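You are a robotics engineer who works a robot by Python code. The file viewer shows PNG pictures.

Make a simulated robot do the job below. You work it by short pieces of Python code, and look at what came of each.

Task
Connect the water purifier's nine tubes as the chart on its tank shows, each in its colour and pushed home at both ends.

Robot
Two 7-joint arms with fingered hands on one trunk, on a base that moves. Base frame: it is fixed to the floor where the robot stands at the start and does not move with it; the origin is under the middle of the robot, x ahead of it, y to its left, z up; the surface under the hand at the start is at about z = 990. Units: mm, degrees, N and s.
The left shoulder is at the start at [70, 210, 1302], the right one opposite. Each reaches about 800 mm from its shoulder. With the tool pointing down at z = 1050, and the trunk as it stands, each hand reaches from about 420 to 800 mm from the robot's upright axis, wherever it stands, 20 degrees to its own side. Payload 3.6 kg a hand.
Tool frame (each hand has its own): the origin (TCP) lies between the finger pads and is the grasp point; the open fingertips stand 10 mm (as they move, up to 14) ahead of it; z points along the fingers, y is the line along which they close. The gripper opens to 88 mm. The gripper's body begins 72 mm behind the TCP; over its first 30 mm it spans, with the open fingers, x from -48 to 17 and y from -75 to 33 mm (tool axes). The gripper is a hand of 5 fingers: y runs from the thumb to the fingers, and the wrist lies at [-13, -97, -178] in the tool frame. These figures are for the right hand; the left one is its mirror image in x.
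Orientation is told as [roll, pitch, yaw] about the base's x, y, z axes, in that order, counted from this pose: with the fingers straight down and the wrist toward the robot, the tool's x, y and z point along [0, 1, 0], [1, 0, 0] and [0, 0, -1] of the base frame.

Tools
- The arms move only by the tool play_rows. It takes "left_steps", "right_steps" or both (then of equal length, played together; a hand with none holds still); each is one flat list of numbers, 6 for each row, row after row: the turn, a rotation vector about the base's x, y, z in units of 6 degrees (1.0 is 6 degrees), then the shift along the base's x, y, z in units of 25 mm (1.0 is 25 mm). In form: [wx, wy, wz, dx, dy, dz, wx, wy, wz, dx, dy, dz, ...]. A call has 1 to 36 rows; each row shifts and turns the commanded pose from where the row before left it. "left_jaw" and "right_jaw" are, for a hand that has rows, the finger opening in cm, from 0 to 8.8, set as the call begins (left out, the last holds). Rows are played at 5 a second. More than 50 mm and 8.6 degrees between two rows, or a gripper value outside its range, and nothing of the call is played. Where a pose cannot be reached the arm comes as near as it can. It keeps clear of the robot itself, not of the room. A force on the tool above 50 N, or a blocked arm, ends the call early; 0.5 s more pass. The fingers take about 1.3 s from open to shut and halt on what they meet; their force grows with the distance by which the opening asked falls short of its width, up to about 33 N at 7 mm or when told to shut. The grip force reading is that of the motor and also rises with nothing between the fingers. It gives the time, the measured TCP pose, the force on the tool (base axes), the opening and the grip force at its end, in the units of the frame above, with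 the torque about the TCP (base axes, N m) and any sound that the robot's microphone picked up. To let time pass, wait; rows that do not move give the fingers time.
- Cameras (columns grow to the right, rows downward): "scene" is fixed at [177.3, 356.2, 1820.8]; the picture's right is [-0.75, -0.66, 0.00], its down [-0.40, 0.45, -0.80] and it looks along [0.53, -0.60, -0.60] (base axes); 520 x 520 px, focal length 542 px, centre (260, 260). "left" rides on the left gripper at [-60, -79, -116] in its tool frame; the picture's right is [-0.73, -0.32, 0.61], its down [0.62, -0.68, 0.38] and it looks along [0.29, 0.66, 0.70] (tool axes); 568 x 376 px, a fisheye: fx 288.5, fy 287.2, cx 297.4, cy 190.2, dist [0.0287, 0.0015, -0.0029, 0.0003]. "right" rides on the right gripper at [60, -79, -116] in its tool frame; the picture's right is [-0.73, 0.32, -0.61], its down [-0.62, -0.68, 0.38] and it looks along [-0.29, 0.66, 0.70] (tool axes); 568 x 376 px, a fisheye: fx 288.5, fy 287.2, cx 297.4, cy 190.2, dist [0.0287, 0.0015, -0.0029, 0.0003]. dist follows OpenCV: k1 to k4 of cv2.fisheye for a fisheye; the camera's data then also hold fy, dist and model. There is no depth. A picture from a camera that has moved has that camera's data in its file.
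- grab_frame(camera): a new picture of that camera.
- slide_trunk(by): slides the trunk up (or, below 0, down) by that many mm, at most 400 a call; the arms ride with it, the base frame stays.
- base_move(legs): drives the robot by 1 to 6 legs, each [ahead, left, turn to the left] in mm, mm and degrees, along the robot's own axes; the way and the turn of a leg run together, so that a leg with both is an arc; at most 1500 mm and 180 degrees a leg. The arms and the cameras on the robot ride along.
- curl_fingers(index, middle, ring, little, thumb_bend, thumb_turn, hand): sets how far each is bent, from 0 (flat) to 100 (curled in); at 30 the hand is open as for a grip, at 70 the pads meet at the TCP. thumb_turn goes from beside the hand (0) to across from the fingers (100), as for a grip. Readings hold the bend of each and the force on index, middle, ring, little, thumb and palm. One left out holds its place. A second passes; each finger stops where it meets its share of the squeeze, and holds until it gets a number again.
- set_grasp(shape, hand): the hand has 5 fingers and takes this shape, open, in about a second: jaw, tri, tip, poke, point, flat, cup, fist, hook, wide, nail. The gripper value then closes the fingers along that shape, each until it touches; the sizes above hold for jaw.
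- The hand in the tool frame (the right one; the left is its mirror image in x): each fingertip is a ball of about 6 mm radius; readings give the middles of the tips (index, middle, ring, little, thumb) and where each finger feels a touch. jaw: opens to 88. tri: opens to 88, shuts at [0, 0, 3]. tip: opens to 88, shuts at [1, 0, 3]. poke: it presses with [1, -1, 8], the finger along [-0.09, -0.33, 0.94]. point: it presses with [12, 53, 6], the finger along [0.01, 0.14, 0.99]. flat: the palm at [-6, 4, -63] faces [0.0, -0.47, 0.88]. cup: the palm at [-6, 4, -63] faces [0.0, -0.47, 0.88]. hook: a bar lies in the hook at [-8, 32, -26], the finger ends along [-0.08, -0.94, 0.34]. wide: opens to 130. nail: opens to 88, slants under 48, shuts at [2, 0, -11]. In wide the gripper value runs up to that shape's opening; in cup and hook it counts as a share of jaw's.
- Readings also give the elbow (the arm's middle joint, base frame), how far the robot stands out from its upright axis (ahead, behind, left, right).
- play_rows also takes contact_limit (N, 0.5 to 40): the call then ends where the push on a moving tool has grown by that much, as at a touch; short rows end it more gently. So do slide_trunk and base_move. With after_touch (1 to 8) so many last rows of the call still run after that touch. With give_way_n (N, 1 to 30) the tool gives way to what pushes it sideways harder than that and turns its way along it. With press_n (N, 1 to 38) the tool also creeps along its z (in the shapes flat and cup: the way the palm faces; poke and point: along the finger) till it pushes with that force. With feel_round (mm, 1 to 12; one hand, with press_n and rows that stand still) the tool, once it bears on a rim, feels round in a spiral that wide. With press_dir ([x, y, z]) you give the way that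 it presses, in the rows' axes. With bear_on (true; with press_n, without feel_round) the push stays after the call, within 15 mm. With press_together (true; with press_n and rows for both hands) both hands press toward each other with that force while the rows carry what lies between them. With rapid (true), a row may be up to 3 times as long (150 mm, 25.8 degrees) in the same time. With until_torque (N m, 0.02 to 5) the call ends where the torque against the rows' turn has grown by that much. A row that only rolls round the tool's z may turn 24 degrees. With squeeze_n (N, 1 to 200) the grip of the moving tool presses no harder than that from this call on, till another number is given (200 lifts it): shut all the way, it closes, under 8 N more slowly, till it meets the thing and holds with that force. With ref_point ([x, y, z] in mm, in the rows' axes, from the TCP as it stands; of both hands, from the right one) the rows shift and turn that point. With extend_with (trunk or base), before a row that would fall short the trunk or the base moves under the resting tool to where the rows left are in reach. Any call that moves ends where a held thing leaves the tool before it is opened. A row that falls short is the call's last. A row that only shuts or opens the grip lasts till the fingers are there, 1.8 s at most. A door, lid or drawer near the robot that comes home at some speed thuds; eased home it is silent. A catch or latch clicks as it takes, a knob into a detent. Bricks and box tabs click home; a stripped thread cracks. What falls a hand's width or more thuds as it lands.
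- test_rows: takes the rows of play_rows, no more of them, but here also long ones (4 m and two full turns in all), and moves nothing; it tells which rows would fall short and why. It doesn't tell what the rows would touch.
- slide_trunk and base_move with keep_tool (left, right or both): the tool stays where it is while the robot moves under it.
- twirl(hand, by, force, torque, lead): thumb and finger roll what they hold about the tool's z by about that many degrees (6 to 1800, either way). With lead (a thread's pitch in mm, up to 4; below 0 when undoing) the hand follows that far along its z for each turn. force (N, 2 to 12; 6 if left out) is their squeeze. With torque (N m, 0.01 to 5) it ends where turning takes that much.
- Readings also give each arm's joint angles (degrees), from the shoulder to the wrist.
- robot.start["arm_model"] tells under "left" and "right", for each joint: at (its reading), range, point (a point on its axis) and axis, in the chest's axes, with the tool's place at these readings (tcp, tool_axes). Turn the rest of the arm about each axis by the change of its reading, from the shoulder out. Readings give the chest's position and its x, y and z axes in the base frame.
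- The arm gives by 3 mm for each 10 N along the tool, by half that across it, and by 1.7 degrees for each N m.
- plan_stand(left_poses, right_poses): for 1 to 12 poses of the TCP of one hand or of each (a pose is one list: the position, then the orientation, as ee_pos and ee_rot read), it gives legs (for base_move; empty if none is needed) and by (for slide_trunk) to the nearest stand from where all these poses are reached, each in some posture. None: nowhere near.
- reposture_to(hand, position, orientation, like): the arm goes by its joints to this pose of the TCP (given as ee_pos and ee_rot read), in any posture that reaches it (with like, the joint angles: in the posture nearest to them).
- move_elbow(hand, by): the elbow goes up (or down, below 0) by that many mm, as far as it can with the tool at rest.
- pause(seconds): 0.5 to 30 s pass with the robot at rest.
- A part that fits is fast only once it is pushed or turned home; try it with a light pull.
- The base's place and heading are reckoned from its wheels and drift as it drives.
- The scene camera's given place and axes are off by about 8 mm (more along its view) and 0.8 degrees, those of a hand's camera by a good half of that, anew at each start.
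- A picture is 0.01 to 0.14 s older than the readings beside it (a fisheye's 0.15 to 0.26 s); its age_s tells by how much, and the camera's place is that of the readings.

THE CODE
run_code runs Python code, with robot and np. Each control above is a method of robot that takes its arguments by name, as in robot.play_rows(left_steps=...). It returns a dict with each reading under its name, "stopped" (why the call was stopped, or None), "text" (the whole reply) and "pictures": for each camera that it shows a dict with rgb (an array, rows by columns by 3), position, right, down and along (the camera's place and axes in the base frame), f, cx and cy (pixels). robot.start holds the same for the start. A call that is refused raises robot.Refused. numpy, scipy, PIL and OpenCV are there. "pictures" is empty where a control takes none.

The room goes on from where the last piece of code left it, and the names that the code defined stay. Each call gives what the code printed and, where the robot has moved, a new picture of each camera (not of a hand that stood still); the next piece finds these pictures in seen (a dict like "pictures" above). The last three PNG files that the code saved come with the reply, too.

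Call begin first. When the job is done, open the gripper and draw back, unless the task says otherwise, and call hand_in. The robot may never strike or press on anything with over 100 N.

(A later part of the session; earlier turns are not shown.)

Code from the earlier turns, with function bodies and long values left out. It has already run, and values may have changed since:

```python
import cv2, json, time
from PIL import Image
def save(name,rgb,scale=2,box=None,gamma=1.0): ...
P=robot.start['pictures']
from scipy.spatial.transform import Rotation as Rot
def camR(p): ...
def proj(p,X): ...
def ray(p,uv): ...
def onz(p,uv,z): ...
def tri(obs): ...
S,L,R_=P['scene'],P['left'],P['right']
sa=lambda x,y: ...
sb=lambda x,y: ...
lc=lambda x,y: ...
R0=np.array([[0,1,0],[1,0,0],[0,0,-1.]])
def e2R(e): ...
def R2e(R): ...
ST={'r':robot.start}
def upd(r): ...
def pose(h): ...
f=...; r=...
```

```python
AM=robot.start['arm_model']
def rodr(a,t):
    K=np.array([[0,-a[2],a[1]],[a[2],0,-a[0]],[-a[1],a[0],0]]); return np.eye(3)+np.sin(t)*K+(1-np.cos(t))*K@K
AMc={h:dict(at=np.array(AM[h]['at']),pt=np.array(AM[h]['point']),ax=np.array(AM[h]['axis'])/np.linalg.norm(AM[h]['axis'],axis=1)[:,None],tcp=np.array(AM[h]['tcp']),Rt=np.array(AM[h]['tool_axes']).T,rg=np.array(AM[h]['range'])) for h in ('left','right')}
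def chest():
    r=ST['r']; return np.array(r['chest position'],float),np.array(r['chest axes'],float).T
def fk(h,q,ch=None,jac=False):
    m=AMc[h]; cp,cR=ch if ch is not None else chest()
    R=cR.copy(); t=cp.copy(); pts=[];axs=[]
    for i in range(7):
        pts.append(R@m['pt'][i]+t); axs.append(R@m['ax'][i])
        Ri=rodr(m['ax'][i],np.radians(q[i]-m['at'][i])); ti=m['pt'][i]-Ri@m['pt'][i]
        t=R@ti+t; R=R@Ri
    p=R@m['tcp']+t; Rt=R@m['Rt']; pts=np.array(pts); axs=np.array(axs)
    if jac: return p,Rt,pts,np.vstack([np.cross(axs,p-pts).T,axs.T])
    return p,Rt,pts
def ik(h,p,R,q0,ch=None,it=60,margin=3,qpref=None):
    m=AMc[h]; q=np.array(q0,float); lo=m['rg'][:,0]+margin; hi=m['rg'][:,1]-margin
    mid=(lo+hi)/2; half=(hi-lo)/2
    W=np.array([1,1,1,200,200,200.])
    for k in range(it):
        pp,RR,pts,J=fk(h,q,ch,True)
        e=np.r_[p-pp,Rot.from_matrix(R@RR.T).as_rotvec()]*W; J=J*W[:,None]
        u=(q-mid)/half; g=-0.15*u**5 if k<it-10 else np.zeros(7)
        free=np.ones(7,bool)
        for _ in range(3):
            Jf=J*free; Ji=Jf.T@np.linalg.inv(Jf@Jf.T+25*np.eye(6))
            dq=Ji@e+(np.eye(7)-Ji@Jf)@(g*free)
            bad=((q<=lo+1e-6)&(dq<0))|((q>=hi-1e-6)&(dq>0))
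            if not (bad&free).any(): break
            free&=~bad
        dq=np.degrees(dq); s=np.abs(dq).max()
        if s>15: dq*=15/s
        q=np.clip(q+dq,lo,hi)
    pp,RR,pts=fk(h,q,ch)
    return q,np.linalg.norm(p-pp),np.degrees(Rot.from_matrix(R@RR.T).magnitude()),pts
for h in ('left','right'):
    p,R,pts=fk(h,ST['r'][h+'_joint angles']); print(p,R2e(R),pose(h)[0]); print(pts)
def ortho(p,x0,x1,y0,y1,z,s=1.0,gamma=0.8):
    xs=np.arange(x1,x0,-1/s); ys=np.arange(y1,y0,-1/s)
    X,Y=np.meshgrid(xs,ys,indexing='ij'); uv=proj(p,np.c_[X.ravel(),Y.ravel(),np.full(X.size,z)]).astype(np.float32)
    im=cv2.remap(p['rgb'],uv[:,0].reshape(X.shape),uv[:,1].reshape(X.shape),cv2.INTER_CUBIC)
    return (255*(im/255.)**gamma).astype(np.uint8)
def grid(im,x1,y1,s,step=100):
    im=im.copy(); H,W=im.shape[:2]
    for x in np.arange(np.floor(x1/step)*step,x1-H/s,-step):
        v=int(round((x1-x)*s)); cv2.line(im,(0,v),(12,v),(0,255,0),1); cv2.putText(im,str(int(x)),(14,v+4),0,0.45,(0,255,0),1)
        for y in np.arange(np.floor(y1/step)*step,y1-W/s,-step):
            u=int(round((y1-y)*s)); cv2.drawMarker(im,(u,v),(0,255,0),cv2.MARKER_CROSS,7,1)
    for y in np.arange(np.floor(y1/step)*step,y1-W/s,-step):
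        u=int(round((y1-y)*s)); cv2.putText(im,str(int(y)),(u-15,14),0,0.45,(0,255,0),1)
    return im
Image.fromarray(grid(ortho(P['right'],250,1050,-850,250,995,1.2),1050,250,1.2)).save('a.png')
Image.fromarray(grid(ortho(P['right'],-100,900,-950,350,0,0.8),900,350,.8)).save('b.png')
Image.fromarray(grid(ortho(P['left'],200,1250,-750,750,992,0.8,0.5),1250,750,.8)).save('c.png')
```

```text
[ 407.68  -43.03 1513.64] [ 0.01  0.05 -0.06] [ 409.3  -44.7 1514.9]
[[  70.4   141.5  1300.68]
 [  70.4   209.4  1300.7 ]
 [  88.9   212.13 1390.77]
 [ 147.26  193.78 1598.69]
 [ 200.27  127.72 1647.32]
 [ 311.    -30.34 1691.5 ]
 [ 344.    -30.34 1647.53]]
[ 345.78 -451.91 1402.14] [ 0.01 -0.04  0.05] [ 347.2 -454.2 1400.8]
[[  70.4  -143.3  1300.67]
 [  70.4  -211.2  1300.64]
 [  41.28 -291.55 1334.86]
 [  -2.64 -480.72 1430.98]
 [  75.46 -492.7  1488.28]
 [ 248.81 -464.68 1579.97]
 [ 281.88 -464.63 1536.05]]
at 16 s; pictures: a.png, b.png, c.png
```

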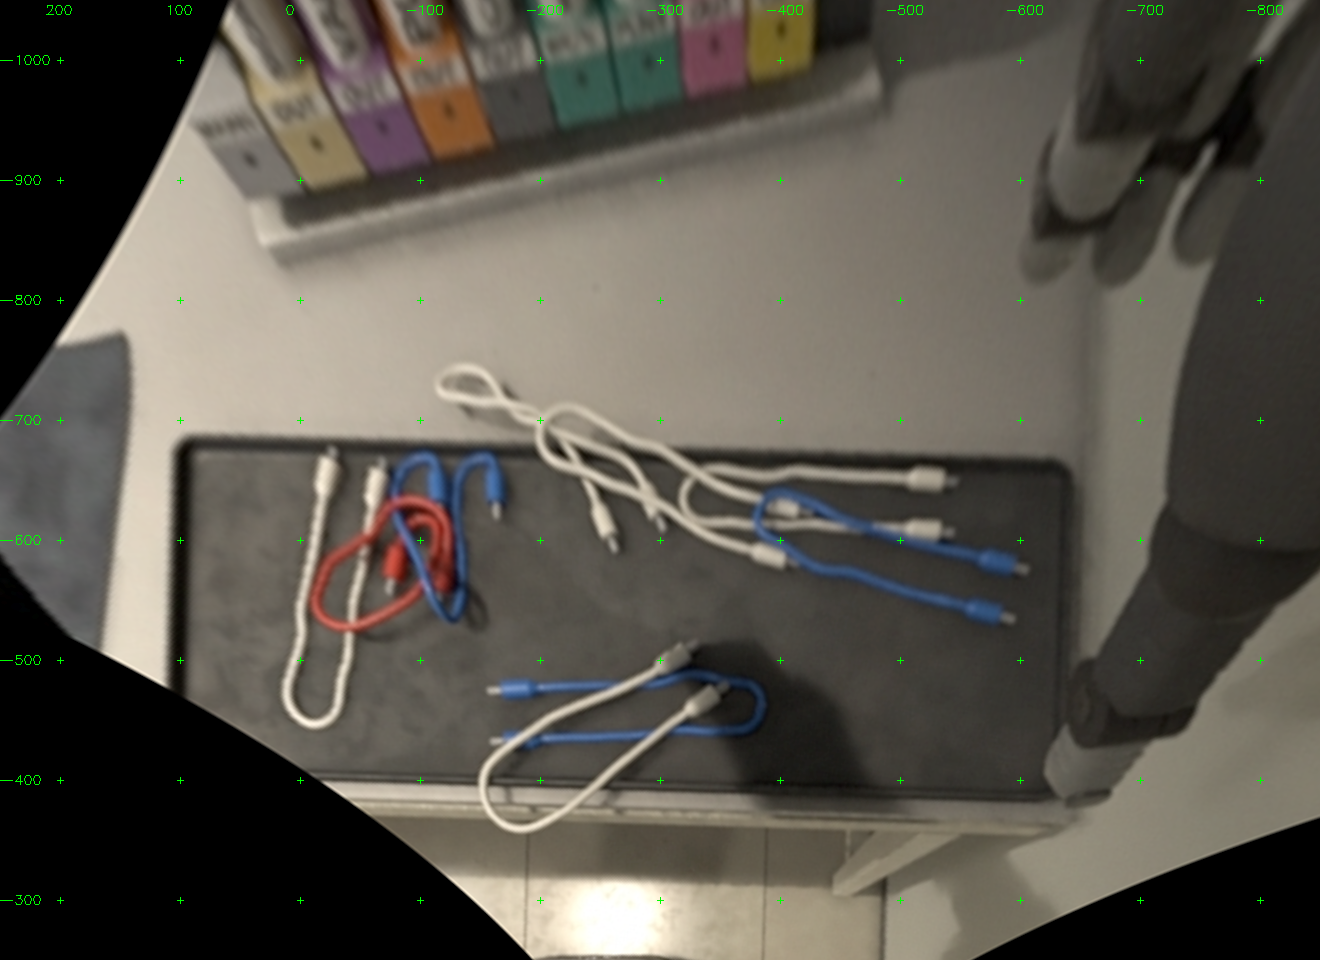

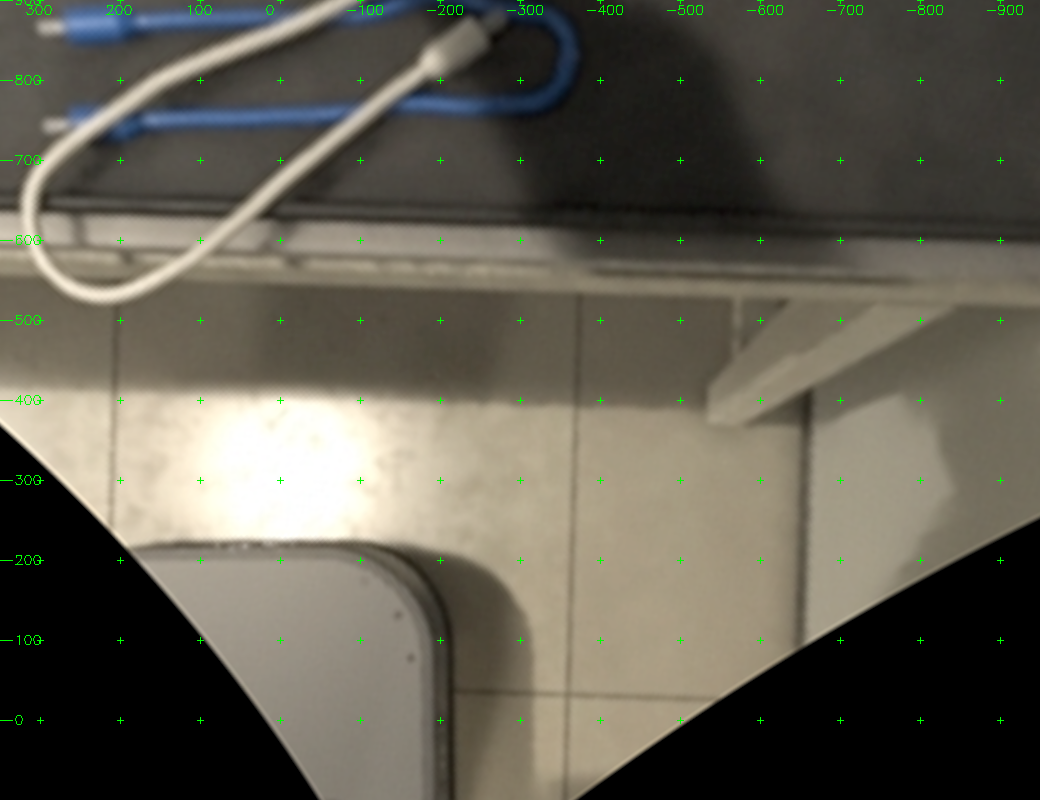

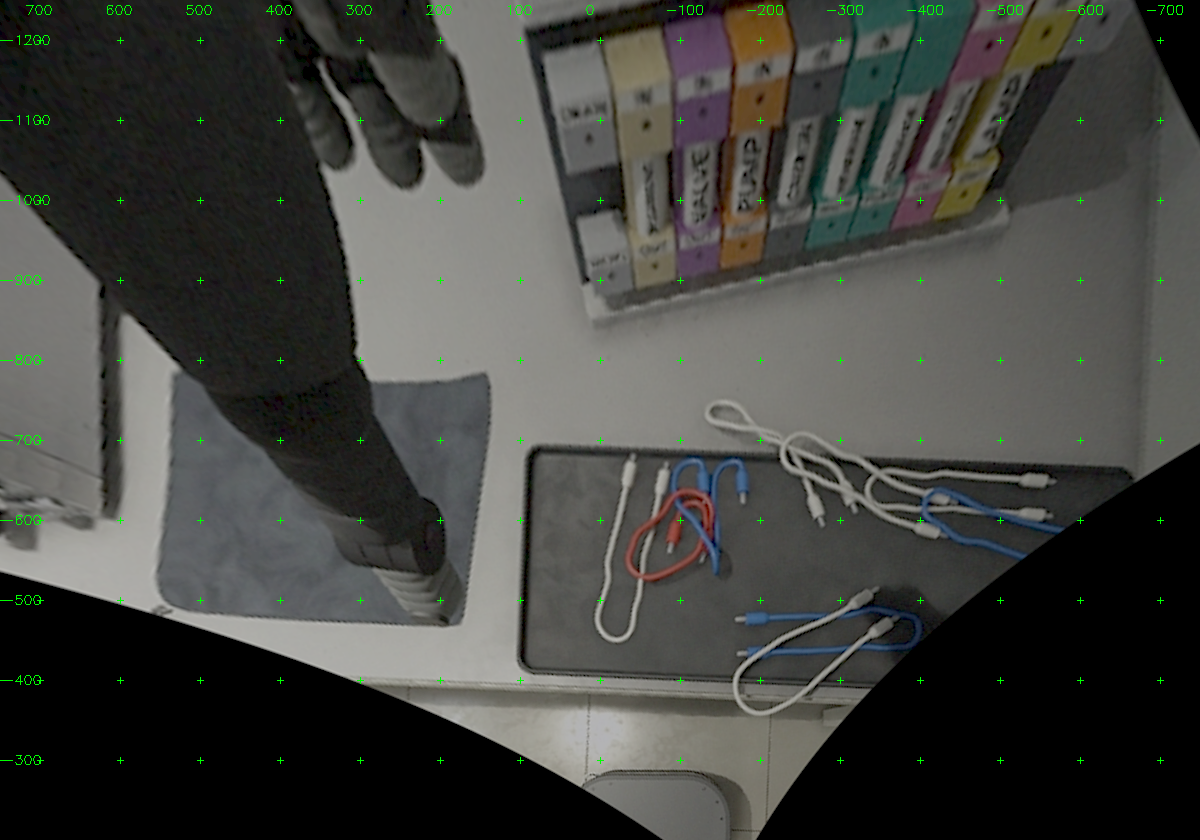

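```python
def cam_in_tool(p,pos,R):
    return R.T@(np.array(p['position'])-pos), R.T@camR(p)
CT={h:cam_in_tool(P[h],np.array(robot.start[h+'_ee_pos']),e2R(robot.start[h+'_ee_rot'])) for h in ('left','right')}
print(CT)
def look_pose(h,cpos,tgt,roll):
    a=np.array(tgt,float)-cpos; a/=np.linalg.norm(a)
    r=np.cross(a,[0,0,1.]); r/=np.linalg.norm(r); d=np.cross(a,r)
    Rc=rodr(a,np.radians(roll))@np.array([r,d,a]).T
    R=Rc@CT[h][1].T
    return np.array(cpos,float)-R@CT[h][0],R
rng=np.random.default_rng(0)
SEEDS={'right':[[20,20,0,80,0,0,0],[40,40,30,80,90,-40,0],[40,60,-20,80,-90,40,0],[30,30,40,70,120,-60,-90],[30,30,40,70,-60,60,90],[50,80,0,80,110,-60,90]]}
SEEDS['left']=[[20,20,0,80,0,0,0]]+[[a,b,-c,d,-e,f,-g] for a,b,c,d,e,f,g in SEEDS['right'][1:]]+SEEDS['right'][1:]
def margin(h,q):
    rg=AMc[h]['rg']; return np.minimum(q-rg[:,0],rg[:,1]-q)
def iks(h,p,R,ch=None,n=4):
    out=[]; rg=AMc[h]['rg']
    seeds=[ST['r'][h+'_joint angles']]+SEEDS[h]+[rng.uniform(rg[:,0],rg[:,1]) for i in range(n)]
    for s in seeds:
        q,ep,er,pts=ik(h,p,R,s,ch,it=45)
        if ep<1.5 and er<0.7: out.append((margin(h,q).min(),q,pts))
    out.sort(key=lambda t:-t[0]); return out
t0=time.time()
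for roll in range(-180,180,45):
    p,R=look_pose('left',np.array([330,480,1200.]),[250,0,900],roll)
    o=iks('left',p,R)
    print(roll,p,R2e(R),[(round(m),q.round(),pts[3].round()) for m,q,pts in o[:1]])
print(time.time()-t0)
```

```text
{'left': (array([ -59.74,  -78.5 , -114.66]), array([[-0.72,  0.62,  0.29],
       [-0.32, -0.68,  0.66],
       [ 0.61,  0.38,  0.69]])), 'right': (array([  59.01,  -79.5 , -116.46]), array([[-0.72, -0.63, -0.29],
       [ 0.32, -0.68,  0.66],
       [-0.61,  0.38,  0.69]]))}
-180 [ 308.38  340.69 1145.22] [  83.97   67.8  -157.39] [(23, array([ 26., 122., -63., 120.,  -9.,  58., -92.]), array([  22.,  484., 1432.]))]
-135 [ 289.45  347.51 1139.35] [-137.17   71.5   -45.53] [(11, array([  28.,  111.,  -70.,  109.,   -5.,   70., -142.]), array([  39.,  505., 1381.]))]
-90 [ 282.07  358.78 1123.28] [-101.38   38.11  -39.25] []
-45 [ 290.58  367.89 1106.43] [-76.81   7.26 -53.82] []
0 [ 309.98  369.52 1098.66] [-44.84 -13.69 -80.22] []
45 [ 328.92  362.69 1104.53] [  -5.57  -15.02 -114.86] []
90 [ 336.29  351.42 1120.59] [  27.6     4.13 -142.67] [(12, array([ -8., 124., -21., 112., -20.,  69.,  13.]), array([ 120.,  471., 1456.]))]
135 [ 327.79  342.31 1137.45] [  52.58   34.26 -158.57] [(22, array([ 15., 124., -44., 122., -19.,  58., -34.]), array([  51.,  474., 1457.]))]
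9.228099346160889
at 16 s; pictures: none, as the robot has not moved
```

```python
def brief(r,h=None):
    for hh in ([h] if h else ['left','right']):
        print(hh,'pos',r[hh+'_ee_pos'],'rot',r[hh+'_ee_rot'],'F',r[hh+'_wrist_force'],'open',r[hh+'_opening'],'grip',r[hh+'_grasp_force'],'q',r[hh+'_joint angles'],'elbow',r[hh+'_elbow'])
    print('stopped',r['stopped'],'base',r['robot x, y, heading'],'out',r['stands out'],'chest',r['chest position'])
def repost(h,p,R,like=None):
    kw={} if like is None else {'like':[float(x) for x in like]}
    return upd(robot.reposture_to(hand=h,position=[float(x) for x in p],orientation=[float(x) for x in R2e(R)],**kw))
def grab(c):
    f=robot.grab_frame(camera=c); p=dict(f['pictures'][c])
    p['cam']=c
    if c!='scene': p['tcp']=pose(c); p['q']=np.array(ST['r'][c+'_joint angles'])
    p['base']=np.array(ST['r']['robot x, y, heading'])
    return p
p,R=look_pose('left',np.array([330,480,1270.]),[250,0,950],135)
o=iks('left',p,R); print(o[0][:2])
r=repost('left',p,R,o[0][1]); brief(r)
f=grab('left'); save('a.png',f['rgb'],2,None,0.5)
```

```text
(np.float64(13.33886601256961), array([ 24.69, 127.49, -40.03, 120.91, -19.62,  67.66, -24.58]))
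left pos [329.5, 342.9, 1202.7] rot [50.9, 35.0, -159.8] F [0.4, 0.2, -0.5] open 87.8 grip 0.1 q [24.5, 127.2, -39.8, 120.9, -19.8, 67.6, -24.4] elbow [18.5, 466.6, 1465.2]
right pos [347.1, -452.3, 1401.9] rot [0.2, 0.1, 0.0] F [0.1, -0.1, -0.1] open 13.9 grip 0.1 q [40.4, 118.9, -7.0, 103.0, 117.8, -81.2, 8.1] elbow [-3.7, -480.2, 1431.6]
stopped None base [2.3, 2.2, 0.0] out [396.0, 267.0, 543.0, 550.0] chest [1.1, -0.2, 1302.4]
at 20 s; pictures: scene, left, a.png
```

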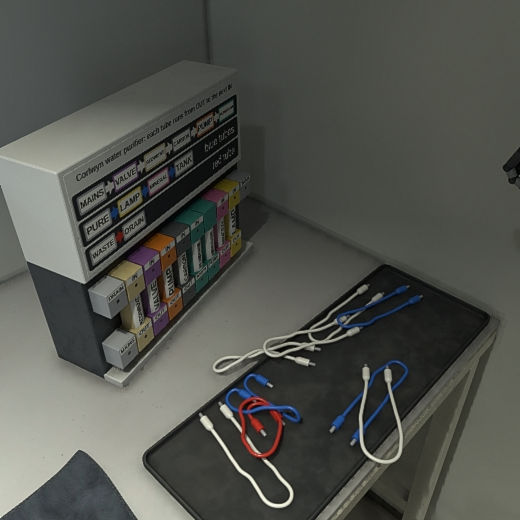

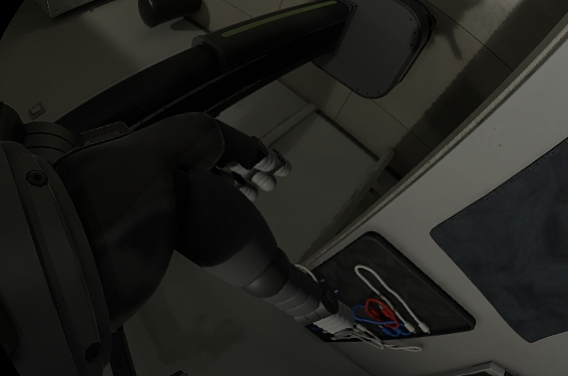

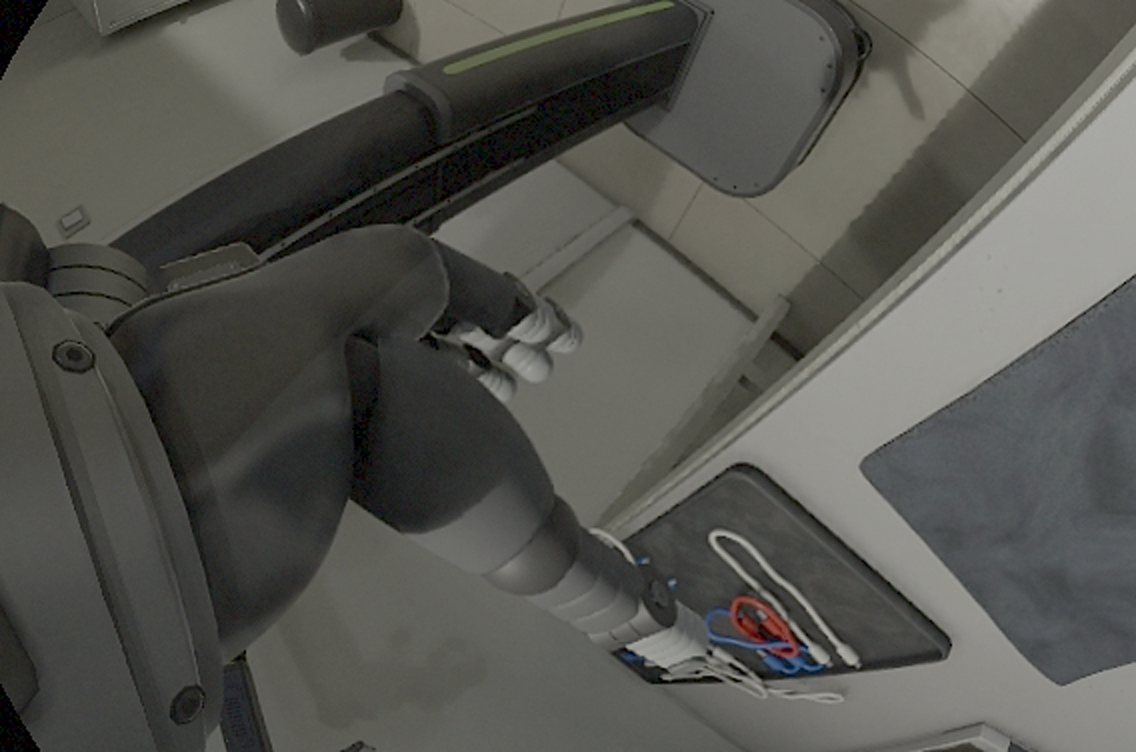

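```python
PUR=dict(o=np.array([850.,-20,1056]),yaw=13.0,pitch=51.,dz=131.)
def pn(): a=np.radians(PUR['yaw']); return np.array([np.cos(a),np.sin(a),0])
def pr(): a=np.radians(PUR['yaw']); return np.array([np.sin(a),-np.cos(a),0])
UP=np.array([0,0,1.])
def port(name):
    return PUR['o']+pr()*PUR['pitch']*int(name[1])+UP*(PUR['dz'] if name[0]=='U' else 0)
PORTS=['L%d'%i for i in range(9)]+['U%d'%i for i in range(10) if i!=6]
def gripR(h,n,tilt,roll=0):
    n=np.array(n,float); n/=np.linalg.norm(n); t=np.radians(tilt)
    right=np.cross(n,UP); right/=np.linalg.norm(right); up=np.cross(right,n)
    z=np.sin(t)*n-np.cos(t)*up; y=right if h=='right' else -right
    R=np.array([np.cross(y,z),y,z]).T
    return rodr(n,np.radians(roll))@R
def chest_at(x,y,hd,z): return np.array([x,y,z],float),rodr(UP,np.radians(hd))
for stand in [(200,0,0,1302),(200,0,13,1302),(250,0,13,1400),(200,-50,0,1400),(250,50,0,1400)]:
    for tilt in (35,):
        s=''
        for nm in ['L0','L4','L8','U0','U4','U9']:
            R=gripR('right',pn(),tilt); p=port(nm)-18*pn()
            best=None
            for sd in SEEDS['right'][1:4]:
                q,ep,er,pts=ik('right',p,R,sd,chest_at(*stand),it=45)
                if ep<1.5 and er<.7 and (best is None or margin('right',q).min()>best[0]): best=(margin('right',q).min(),q,pts[3])
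            print(stand,tilt,nm,None if best is None else (round(best[0]),best[1].round(),best[2].round()))
```

```text
(200, 0, 0, 1302) 35 L0 (4, array([ 103.,   -4., -132.,   74., -110.,   77.,   -5.]), array([ 570., -165., 1351.]))
(200, 0, 0, 1302) 35 L4 (10, array([  98.,   27., -123.,   81., -130.,   71.,  -20.]), array([ 551., -328., 1325.]))
(200, 0, 0, 1302) 35 L8 (28, array([  83.,   42., -100.,   56., -136.,   53.,  -53.]), array([ 513., -393., 1269.]))
(200, 0, 0, 1302) 35 U0 (4, array([ 121.,   -3., -132.,   78.,  -95.,   77.,  -15.]), array([ 539., -168., 1444.]))
(200, 0, 0, 1302) 35 U4 (8, array([ 116.,   28., -126.,   84., -116.,   73.,  -29.]), array([ 530., -331., 1410.]))
(200, 0, 0, 1302) 35 U9 (24, array([  95.,   43.,  -97.,   48., -123.,   57.,  -75.]), array([ 512., -396., 1323.]))
(200, 0, 13, 1302) 35 L0 (4, array([ 109.,   11., -139.,   90., -110.,   77.,    5.]), array([ 611., -162., 1381.]))
(200, 0, 13, 1302) 35 L4 (8, array([ 35., -14.,  26.,  95., -46., -73.,  69.]), array([ 490.,  -86., 1072.]))
(200, 0, 13, 1302) 35 L8 (21, array([  72.,   66.,  -85.,   72., -143.,   58.,  -52.]), array([ 515., -417., 1260.]))
(200, 0, 13, 1302) 35 U0 (3, array([ 127.,   12., -139.,   93.,  -96.,   78.,   -6.]), array([ 572., -174., 1471.]))
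(200, 0, 13, 1302) 35 U4 (3, array([ 124.,   48., -134.,   98., -120.,   78.,  -26.]), array([ 550., -352., 1411.]))
(200, 0, 13, 1302) 35 U9 (20, array([ 76.,   9.,  64.,  65., -53., -61.,  34.]), array([ 616., -193., 1245.]))
(250, 0, 13, 1400) 35 L0 (3, array([  97.,    8., -142.,   92., -118.,   78.,   19.]), array([ 668., -143., 1417.]))
(250, 0, 13, 1400) 35 L4 (12, array([ 17.,  -8.,  18.,  98., -40., -69.,  82.]), array([ 466., -127., 1116.]))
(250, 0, 13, 1400) 35 L8 (23, array([ 26.,  12.,  36.,  77., -19., -58.,  65.]), array([ 531., -231., 1146.]))
(250, 0, 13, 1400) 35 U0 (4, array([ 119.,    9., -142.,  103., -104.,   77.,   12.]), array([ 641., -154., 1531.]))
(250, 0, 13, 1400) 35 U4 (3, array([ 117.,   51., -140.,  110., -131.,   78.,   -9.]), array([ 606., -362., 1475.]))
(250, 0, 13, 1400) 35 U9 (22, array([ 61.,   3.,  68.,  80., -39., -59.,  27.]), array([ 639., -168., 1264.]))
(200, -50, 0, 1400) 35 L0 (3, array([  81.,  -13., -126.,   50., -123.,   78.,  -10.]), array([ 555., -164., 1338.]))
(200, -50, 0, 1400) 35 L4 (13, array([  84.,   16., -122.,   67., -136.,   68.,  -14.]), array([ 566., -321., 1352.]))
(200, -50, 0, 1400) 35 L8 (26, array([ 46.,   3.,  19.,  47., -36., -49.,  83.]), array([ 510., -281., 1210.]))
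(200, -50, 0, 1400) 35 U0 (3, array([ 105.,  -12., -131.,   66., -102.,   78.,  -10.]), array([ 558., -172., 1461.]))
(200, -50, 0, 1400) 35 U4 (9, array([ 104.,   20., -127.,   80., -122.,   72.,  -18.]), array([ 561., -339., 1455.]))
(200, -50, 0, 1400) 35 U9 (27, array([  87.,   41., -101.,   54., -132.,   54.,  -58.]), array([ 519., -436., 1382.]))
(250, 50, 0, 1400) 35 L0 (4, array([  94.,    2., -137.,   85., -124.,   77.,    9.]), array([ 627., -150., 1400.]))
(250, 50, 0, 1400) 35 L4 (14, array([ 23.,  -6.,   6.,  86., -36., -67.,  84.]), array([ 463., -127., 1130.]))
(250, 50, 0, 1400) 35 L8 (31, array([ 39.,  12.,  22.,  57., -20., -50.,  69.]), array([ 527., -231., 1186.]))
(250, 50, 0, 1400) 35 U0 (6, array([ 116.,    3., -137.,   97., -108.,   75.,    5.]), array([ 604., -155., 1516.]))
(250, 50, 0, 1400) 35 U4 (7, array([ 105.,   41., -125.,   98., -133.,   74.,  -20.]), array([ 561., -342., 1450.]))
(250, 50, 0, 1400) 35 U9 (30, array([  80.,   55.,  -88.,   59., -134.,   51.,  -68.]), array([ 515., -393., 1368.]))
at 20 s; pictures: none, as the robot has not moved
```

```python
for stand in [(200,200,0,1350),(230,250,0,1400),(230,150,0,1400)]:
    for tilt,roll in ((35,0),(35,25)):
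        for nm in ['L0','L4','L8','U0','U4','U9']:
            R=gripR('right',pn(),tilt,roll); p=port(nm)-18*pn()
            s=''
            for sd in ([90,30,-110,70,-130,60,-30],[30,10,20,80,-30,-60,70]):
                q,ep,er,pts=ik('right',p,R,sd,chest_at(*stand),it=45)
                s+=' | '+(str((round(margin('right',q).min()),q.round().astype(int).tolist(),pts[3].round().astype(int).tolist())) if ep<1.5 and er<.7 else 'none')
            print(stand,tilt,roll,nm,s)
for roll in range(-180,180,45):
    p,R=look_pose('left',np.array([380,200,1300.]),[700,-400,1100],roll)
    o=iks('left',p,R,n=1)
    print(roll,p,R2e(R),[(round(m),q.round(),pts[3].round()) for m,q,pts in o[:1]])
```

```text
(200, 200, 0, 1350) 35 0 L0  | (8, [95, 30, -127, 90, -137, 73, -9], [546, -141, 1359]) | (6, [26, -12, 3, 90, -41, -75, 83], [427, 52, 1093])
(200, 200, 0, 1350) 35 0 L4  | (21, [81, 49, -107, 70, -143, 53, -40], [487, -222, 1310]) | (20, [39, 6, 19, 70, -23, -61, 69], [480, -52, 1131])
(200, 200, 0, 1350) 35 0 L8  | none | none
(200, 200, 0, 1350) 35 0 U0  | (6, [115, 32, -130, 98, -121, 75, -17], [523, -150, 1451]) | none
(200, 200, 0, 1350) 35 0 U4  | (18, [98, 54, -108, 78, -132, 63, -51], [471, -239, 1371]) | (10, [56, -5, 36, 78, -37, -71, 49], [536, 3, 1197])
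(200, 200, 0, 1350) 35 0 U9  | none | none
(200, 200, 0, 1350) 35 25 L0  | (21, [85, 44, -106, 89, -127, 60, -23], [508, -200, 1322]) | none
(200, 200, 0, 1350) 35 25 L4  | (35, [77, 50, -94, 58, -107, 46, -68], [481, -226, 1302]) | (7, [50, 9, 32, 58, -11, -74, 63], [514, -72, 1176])
(200, 200, 0, 1350) 35 25 L8  | none | none
(200, 200, 0, 1350) 35 25 U0  | (14, [105, 46, -111, 95, -111, 67, -29], [497, -208, 1404]) | none
(200, 200, 0, 1350) 35 25 U4  | (22, [95, 54, -98, 64, -102, 59, -70], [470, -240, 1364]) | (15, [91, -8, 91, 64, -69, -65, 35], [576, 6, 1354])
(200, 200, 0, 1350) 35 25 U9  | none | none
(230, 250, 0, 1400) 35 0 L0  | (9, [86, 40, -124, 93, -149, 72, -9], [549, -135, 1368]) | (11, [18, -5, 4, 93, -34, -70, 84], [419, 67, 1118])
(230, 250, 0, 1400) 35 0 L4  | (15, [73, 54, -103, 67, -149, 45, -39], [492, -188, 1334]) | (27, [33, 12, 21, 67, -16, -54, 68], [482, -34, 1165])
(230, 250, 0, 1400) 35 0 L8  | none | none
(230, 250, 0, 1400) 35 0 U0  | (5, [108, 44, -128, 105, -134, 76, -16], [530, -153, 1457]) | none
(230, 250, 0, 1400) 35 0 U4  | (24, [89, 62, -102, 80, -138, 57, -52], [468, -215, 1391]) | (10, [45, 4, 33, 80, -24, -71, 50], [533, 5, 1204])
(230, 250, 0, 1400) 35 0 U9  | none | none
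(230, 250, 0, 1400) 35 25 L0  | (26, [74, 52, -101, 92, -135, 55, -25], [501, -182, 1339]) | (3, [29, -15, 29, 92, -21, -78, 66], [465, 110, 1150])
(230, 250, 0, 1400) 35 25 L4  | (43, [70, 53, -92, 53, -103, 38, -76], [492, -187, 1330]) | (13, [43, 17, 29, 53, 1, -68, 61], [516, -62, 1209])
(230, 250, 0, 1400) 35 25 L8  | none | none
(230, 250, 0, 1400) 35 25 U0  | (16, [95, 57, -106, 101, -120, 65, -30], [491, -198, 1412]) | none
(230, 250, 0, 1400) 35 25 U4  | (27, [87, 61, -94, 66, -103, 54, -75], [472, -213, 1389]) | (15, [84, -3, 90, 65, -60, -66, 27], [605, 27, 1369])
(230, 250, 0, 1400) 35 25 U9  | none | none
(230, 150, 0, 1400) 35 0 L0  | (7, [92, 20, -133, 90, -136, 74, 2], [594, -145, 1390]) | (7, [18, -12, -6, 90, -45, -74, 94], [419, 9, 1125])
(230, 150, 0, 1400) 35 0 L4  | (14, [78, 47, -111, 78, -150, 58, -26], [521, -264, 1344]) | (20, [28, 3, 13, 77, -25, -61, 77], [467, -84, 1144])
(230, 150, 0, 1400) 35 0 L8  | none | none
(230, 150, 0, 1400) 35 0 U0  | (6, [113, 22, -136, 102, -121, 75, -3], [574, -155, 1498]) | none
(230, 150, 0, 1400) 35 0 U4  | (14, [96, 54, -112, 90, -139, 67, -37], [502, -289, 1410]) | (7, [42, -9, 27, 90, -34, -74, 56], [521, -26, 1190])
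(230, 150, 0, 1400) 35 0 U9  | none | none
(230, 150, 0, 1400) 35 25 L0  | (20, [81, 38, -110, 92, -135, 61, -10], [551, -227, 1350]) | (3, [23, -20, 14, 92, -27, -78, 81], [440, 40, 1145])
(230, 150, 0, 1400) 35 25 L4  | (36, [72, 52, -96, 70, -121, 45, -49], [499, -282, 1334]) | (7, [37, 5, 25, 70, -7, -74, 69], [501, -97, 1172])
(230, 150, 0, 1400) 35 25 L8  | none | none
(230, 150, 0, 1400) 35 25 U0  | (14, [102, 41, -114, 102, -118, 67, -15], [544, -240, 1441]) | none
(230, 150, 0, 1400) 35 25 U4  | (23, [90, 58, -98, 81, -112, 58, -53], [485, -303, 1396]) | (3, [81, -20, 86, 81, -59, -67, 30], [594, 20, 1358])
(230, 150, 0, 1400) 35 25 U9  | none | none
-180 [ 452.18   68.02 1284.26] [108.28  57.18 -98.14] []
-135 [ 433.8    60.42 1277.65] [-162.33   59.96  -31.11] []
-90 [ 423.24   60.82 1259.54] [-116.6    29.5   -10.24] [(5, array([ 71.,  71., -87., 139., 139.,  14.,  65.]), array([ 190.,  493., 1262.]))]
-45 [ 426.69   68.99 1240.55] [-87.68  -3.48 -16.65] [(19, array([ 30.,  58., -33., 125., 121., -26.,  34.]), array([ 179.,  463., 1160.]))]
0 [ 442.13   80.15 1231.79] [-50.48 -28.02 -40.66] [(29, array([ 53.,  59., -48., 115., 131., -40., -10.]), array([ 220.,  465., 1211.]))]
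45 [ 460.51   87.75 1238.4 ] [ -0.95 -29.68 -79.1 ] [(31, array([ 84.,  61., -75., 113., 130., -43., -42.]), array([ 243.,  467., 1293.]))]
90 [ 471.07   87.35 1256.51] [  38.06   -7.   -105.4 ] [(24, array([ 115.,   59., -102.,  120.,  118.,  -37.,  -63.]), array([ 236.,  462., 1372.]))]
135 [ 467.62   79.17 1275.51] [  67.08   25.55 -113.75] [(10, array([ 80.,  56., -59., 134.,  77., -58., -70.]), array([ 263.,  452., 1284.]))]
at 20 s; pictures: none, as the robot has not moved
```

```python
p,R=look_pose('left',np.array([340,220,1300.]),[700,-400,1100],30)
o=iks('left',p,R,n=1); print(o[0][:2])
r=repost('left',p,R,o[0][1]); brief(r,'left')
r=upd(robot.base_move(legs=[[100,170,0]])); brief(r)
print(r['pictures'].keys()); 
sc=grab('scene'); print(sc['position'],sc['along'])
f=grab('left'); save('a.png',f['rgb'],2,None,0.5)
```

```text
(np.float64(22.575098949461662), array([ 76.1 ,  70.71, -70.12, 121.42, 136.85, -38.7 , -34.63]))
left pos [419.8, 107.2, 1235.6] rot [-17.4, -33.2, -64.2] F [-1.1, -0.6, -0.6] open 87.8 grip 0.1 q [68.5, 70.2, -61.8, 121.6, 133.8, -40.3, -32.7] elbow [193.5, 488.6, 1270.1]
stopped None base [2.3, 2.2, 0.0] out [480.0, 267.0, 561.0, 551.0] chest [1.2, -1.3, 1305.1]
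left pos [519.9, 276.2, 1235.4] rot [-17.5, -33.2, -64.2] F [-0.1, 0.6, 0.0] open 87.8 grip 0.0 q [68.5, 70.2, -61.8, 121.7, 133.8, -40.2, -32.6] elbow [295.4, 660.8, 1270.2]
right pos [445.4, -284.8, 1401.9] rot [0.2, 0.1, -0.1] F [0.5, 0.0, -0.1] open 13.9 grip 0.0 q [41.4, 118.7, -7.9, 103.6, 117.4, -81.1, 8.3] elbow [97.1, -311.6, 1433.4]
stopped None base [99.7, 167.0, -0.1] out [480.0, 267.0, 561.0, 552.0] chest [100.5, 168.6, 1304.3]
dict_keys([])
[ 177.3  356.2 1820.8] [ 0.53 -0.6  -0.6 ]
at 26 s; pictures: scene, right, left, a.png
```

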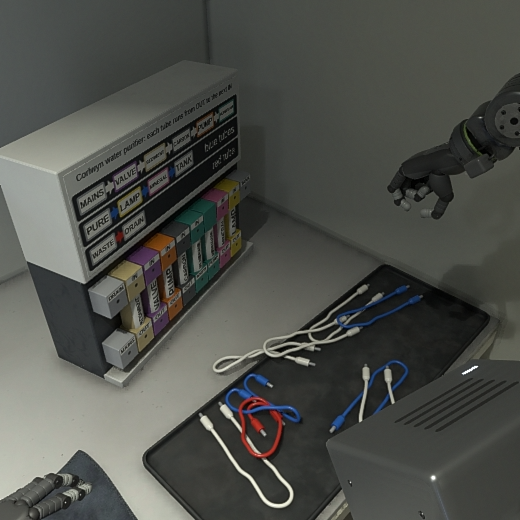

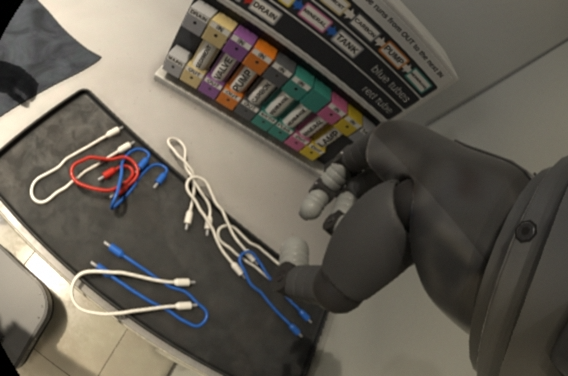

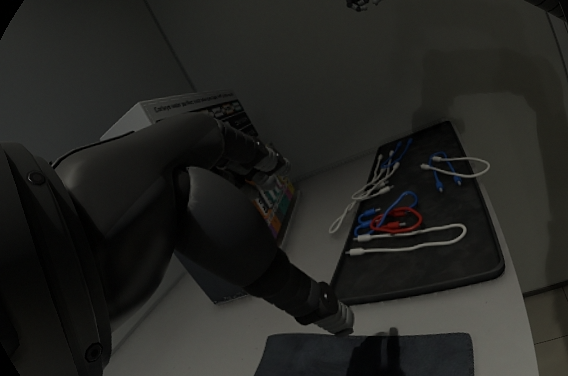

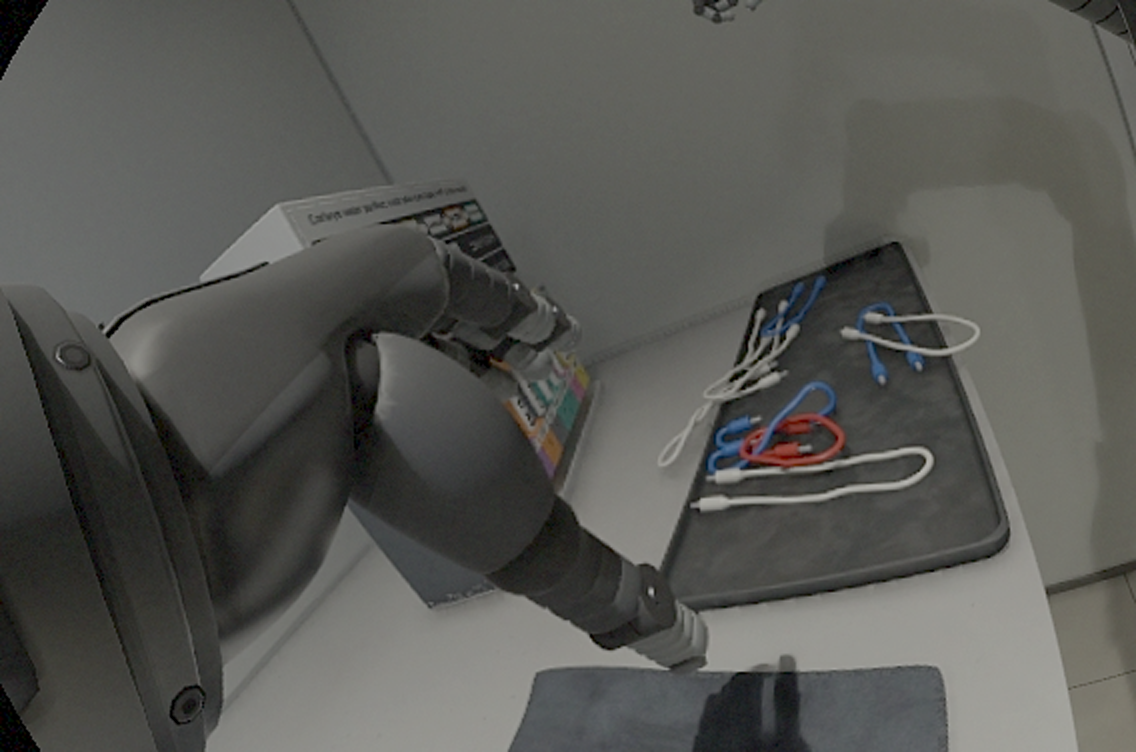

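```python
def az(a,el=0): 
    a=np.radians(a); e=np.radians(el); return np.array([np.cos(a)*np.cos(e),np.sin(a)*np.cos(e),np.sin(e)])
upd(robot.set_grasp(shape='tri',hand='right'))
p=np.array([660,-230,1280.]); R=gripR('right',az(40),35,10)
q,ep,er,pts=ik('right',p,R,[80,55,-95,70,-120,50,-80]); print(q,ep,er,pts[3])
r=repost('right',p,R,q); brief(r,'right')
f=grab('right'); save('a.png',f['rgb'],2,None,0.8)
f=grab('left'); save('b.png',f['rgb'],2,None,0.5)
```

```text
[ 111.32   76.35  -91.93   98.6  -102.14   71.28  -91.75] 3.2155493553843715e-13 4.275632207953906e-14 [ 262.92 -330.47 1340.67]
right pos [660.5, -230.0, 1279.9] rot [35.1, 10.2, -49.9] F [0.3, 0.4, 0.5] open 82.7 grip 0.2 q [105.6, 77.0, -86.4, 100.1, -103.6, 71.5, -91.0] elbow [262.6, -331.9, 1339.9]
stopped None base [99.7, 166.9, -0.1] out [609.0, 267.0, 562.0, 565.0] chest [103.2, 169.7, 1312.8]
at 31 s; pictures: scene, right, a.png, b.png
```

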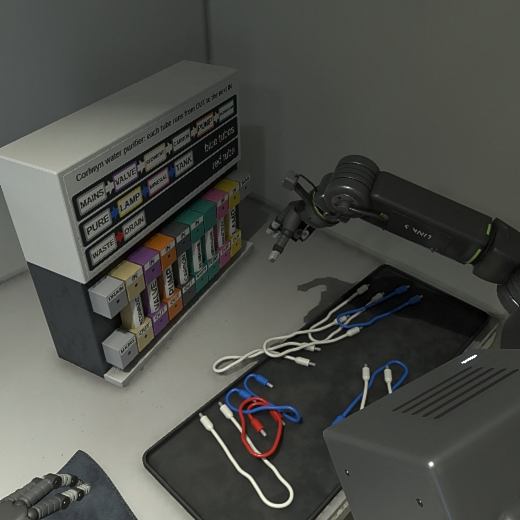

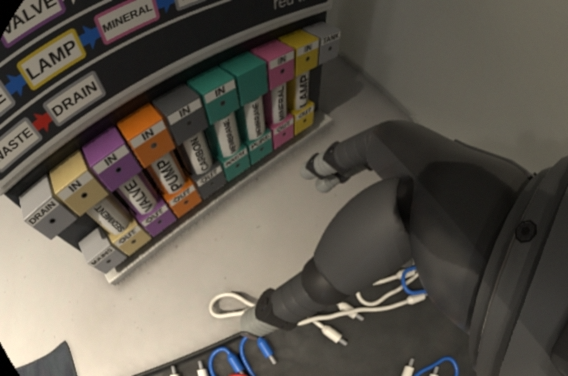

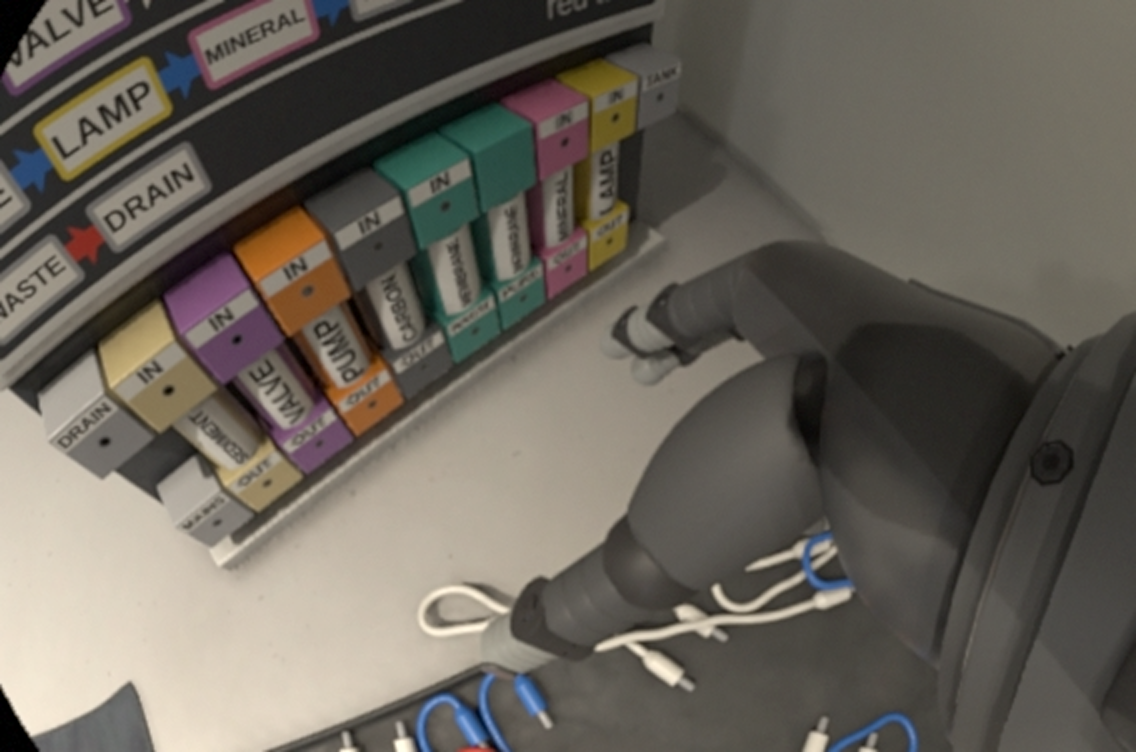

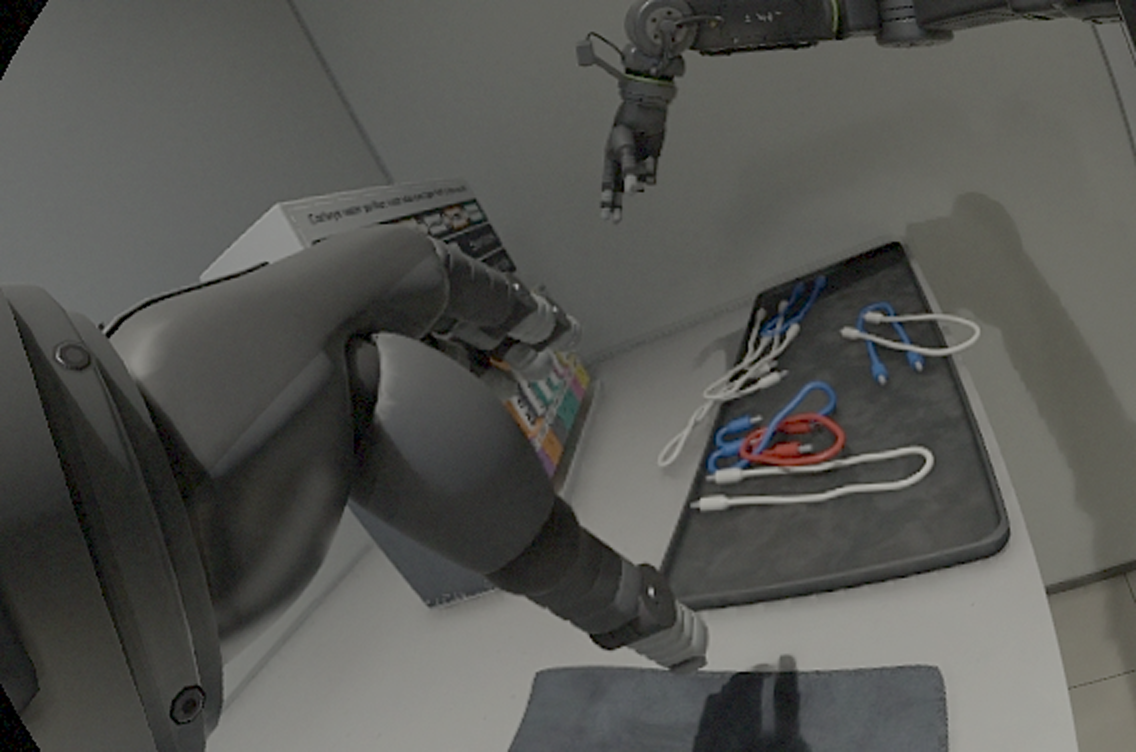

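```python
def rows_for(p0,R0_,p1,R1,step=30.,rstep=7.):
    d=np.array(p1,float)-p0; w=np.degrees(Rot.from_matrix(R1@R0_.T).as_rotvec())
    n=int(max(1,np.ceil(np.linalg.norm(d)/step),np.ceil(np.linalg.norm(w)/rstep)))
    return [list(w/n/6)+list(d/n/25)]*n
def flat(rows): return [float(x) for r in rows for x in r]
def play(h,rows,jaw=None,**kw):
    r=None
    for i in range(0,len(rows),36):
        k={h+'_steps':flat(rows[i:i+36])}
        if jaw is not None: k[h+'_jaw']=jaw
        r=upd(robot.play_rows(**k,**kw))
        if r['stopped']: print('STOPPED:',r['stopped']); break
    return r
def move(h,p,R=None,step=30.,rstep=7.,jaw=None,test=True,hold=0,**kw):
    p0,Rn=pose(h)
    if R is None: R=Rn
    rows=rows_for(p0,Rn,p,R,step,rstep)
    if test:
        t=robot.test_rows(**{h+'_steps':flat(rows_for(p0,Rn,p,R,max(step,30),max(rstep,7))[:36])}); ST['test']=t
        if not test_ok(t): print('TEST:',t['text']); raise RuntimeError('not reachable')
    return play(h,rows+[[0]*6]*hold,jaw,**kw)
p0,Rn=pose('right')
t=robot.test_rows(right_steps=flat(rows_for(p0,Rn,[720,-230,1200],gripR('right',az(13),50,20)))); print(t)
t=robot.test_rows(right_steps=flat(rows_for(p0,Rn,[1020,-430,1200],gripR('right',az(13),50,20)))); print(t)
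```

```text
{'stopped': None, 'text': 'every row is in reach\nright fingertips at the last pose, as now bent (base frame): [[737.0, -275.0, 1187.0], [727.0, -274.0, 1176.0], [671.0, -240.0, 1216.0], [660.0, -240.0, 1212.0], [710.0, -184.0, 1217.0]]', 'every row is in reach': '', 'right fingertips at the last pose, as now bent (base frame)': [[737.0, -275.0, 1187.0], [727.0, -274.0, 1176.0], [671.0, -240.0, 1216.0], [660.0, -240.0, 1212.0], [710.0, -184.0, 1217.0]], 'pictures': {}}
{'stopped': None, 'text': 'right hand would fall short: row 8, 9, 10, 11, 12, 13, 14 (row 8: the arm is stretched; short by 31.0 mm and 3.0 degrees; no clear posture reaches the last pose from here; it does with the base 300.0 mm ahead and 0.0 to the left; with extend_with the robot looks for a place from which the rows are in reach)\nright fingertips at the last pose, as now bent (base frame): [[1037.0, -475.0, 1187.0], [1028.0, -474.0, 1176.0], [971.0, -440.0, 1216.0], [961.0, -440.0, 1212.0], [1011.0, -384.0, 1217.0]]', 'right hand would fall short': 'row 8, 9, 10, 11, 12, 13, 14 (row 8: the arm is stretched; short by 31.0 mm and 3.0 degrees; no clear posture reaches the last pose from here; it does with the base 300.0 mm ahead and 0.0 to the left; with extend_with the robot looks for a place from which the rows are in reach)', 'right fingertips at the last pose, as now bent (base frame)': [[1037.0, -475.0, 1187.0], [1028.0, -474.0, 1176.0], [971.0, -440.0, 1216.0], [961.0, -440.0, 1212.0], [1011.0, -384.0, 1217.0]], 'pictures': {}}
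at 31 s; pictures: scene
```

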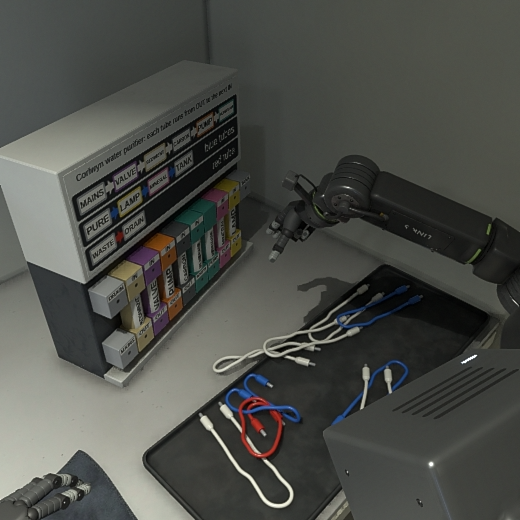

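```python
def test_ok(t): return 'every row is in reach' in t['text']
r=upd(robot.base_move(legs=[[110,0,0]])); brief(r,'right')
CAL=[]
views=[((740,-230,1200),(40,50,20)),((720,-200,1100),(40,55,20)),((760,-120,1090),(30,50,25)),((790,-250,1090),(13,45,20)),((780,-330,1120),(30,55,20)),((800,-330,1220),(25,50,20)),((760,-150,1220),(35,45,25)),((700,-230,1150),(60,60,10))]
for p,(a,t,ro) in views:
    try:
        r=move('right',p,gripR('right',az(a),t,ro),jaw=2.0,hold=3)
    except RuntimeError: continue
    f=grab('right'); CAL.append(f); print(p,r['right_ee_pos'],r['right_joint angles'],r['right_elbow'],r['chest position'])
def mosaic(ims,cols=2):
    h=max(i.shape[0] for i in ims); w=max(i.shape[1] for i in ims); rows=(len(ims)+cols-1)//cols
    M=np.zeros((rows*h,cols*w,3),np.uint8)
    for k,i in enumerate(ims): M[k//cols*h:k//cols*h+i.shape[0],k%cols*w:k%cols*w+i.shape[1]]=i
    return M
save('a.png',mosaic([f['rgb'] for f in CAL],2),1.2,None,0.8)
```

```text
right pos [773.7, -228.7, 1279.5] rot [34.9, 10.1, -49.9] F [0.0, 0.0, 0.4] open 82.7 grip 0.1 q [105.6, 76.9, -86.4, 100.0, -103.8, 71.7, -91.0] elbow [370.7, -332.2, 1340.1]
stopped None base [209.4, 171.5, 0.0] out [611.0, 267.0, 562.0, 565.0] chest [215.1, 169.4, 1314.0]
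(740, -230, 1200) [737.0, -231.8, 1199.8] [93.2, 90.7, -88.6, 109.8, -100.2, 49.0, -81.4] [305.8, -348.2, 1307.6] [211.9, 169.8, 1306.8]
(720, -200, 1100) [718.9, -197.1, 1100.8] [81.0, 91.7, -97.8, 116.9, -126.6, 29.1, -56.1] [297.8, -348.0, 1300.5] [211.8, 169.9, 1306.8]
(760, -120, 1090) [759.8, -120.7, 1090.1] [81.9, 74.7, -96.8, 117.2, -136.7, 48.9, -31.5] [386.7, -329.9, 1290.1] [212.0, 169.5, 1311.4]
(790, -250, 1090) [791.0, -250.8, 1089.7] [81.3, 76.6, -92.8, 102.9, -132.8, 54.0, -37.3] [379.8, -333.2, 1290.7] [212.8, 169.8, 1305.5]
(780, -330, 1120) [780.6, -329.2, 1118.4] [80.5, 85.9, -91.3, 89.7, -99.8, 29.4, -82.4] [329.3, -345.7, 1296.9] [212.6, 169.5, 1305.5]
(800, -330, 1220) [800.9, -331.5, 1223.0] [90.1, 81.5, -81.3, 87.2, -102.6, 53.4, -80.5] [355.3, -340.8, 1309.4] [212.7, 169.3, 1305.5]
(760, -150, 1220) [759.8, -149.6, 1218.2] [89.1, 77.8, -77.7, 112.3, -105.4, 65.3, -63.3] [372.0, -332.7, 1307.5] [212.7, 169.6, 1305.5]
(700, -230, 1150) [699.5, -230.0, 1151.2] [78.9, 98.8, -91.2, 108.6, -60.4, 21.6, -137.4] [260.2, -348.7, 1310.3] [212.4, 169.7, 1305.5]
at 46 s; pictures: scene, right, left, a.png
```

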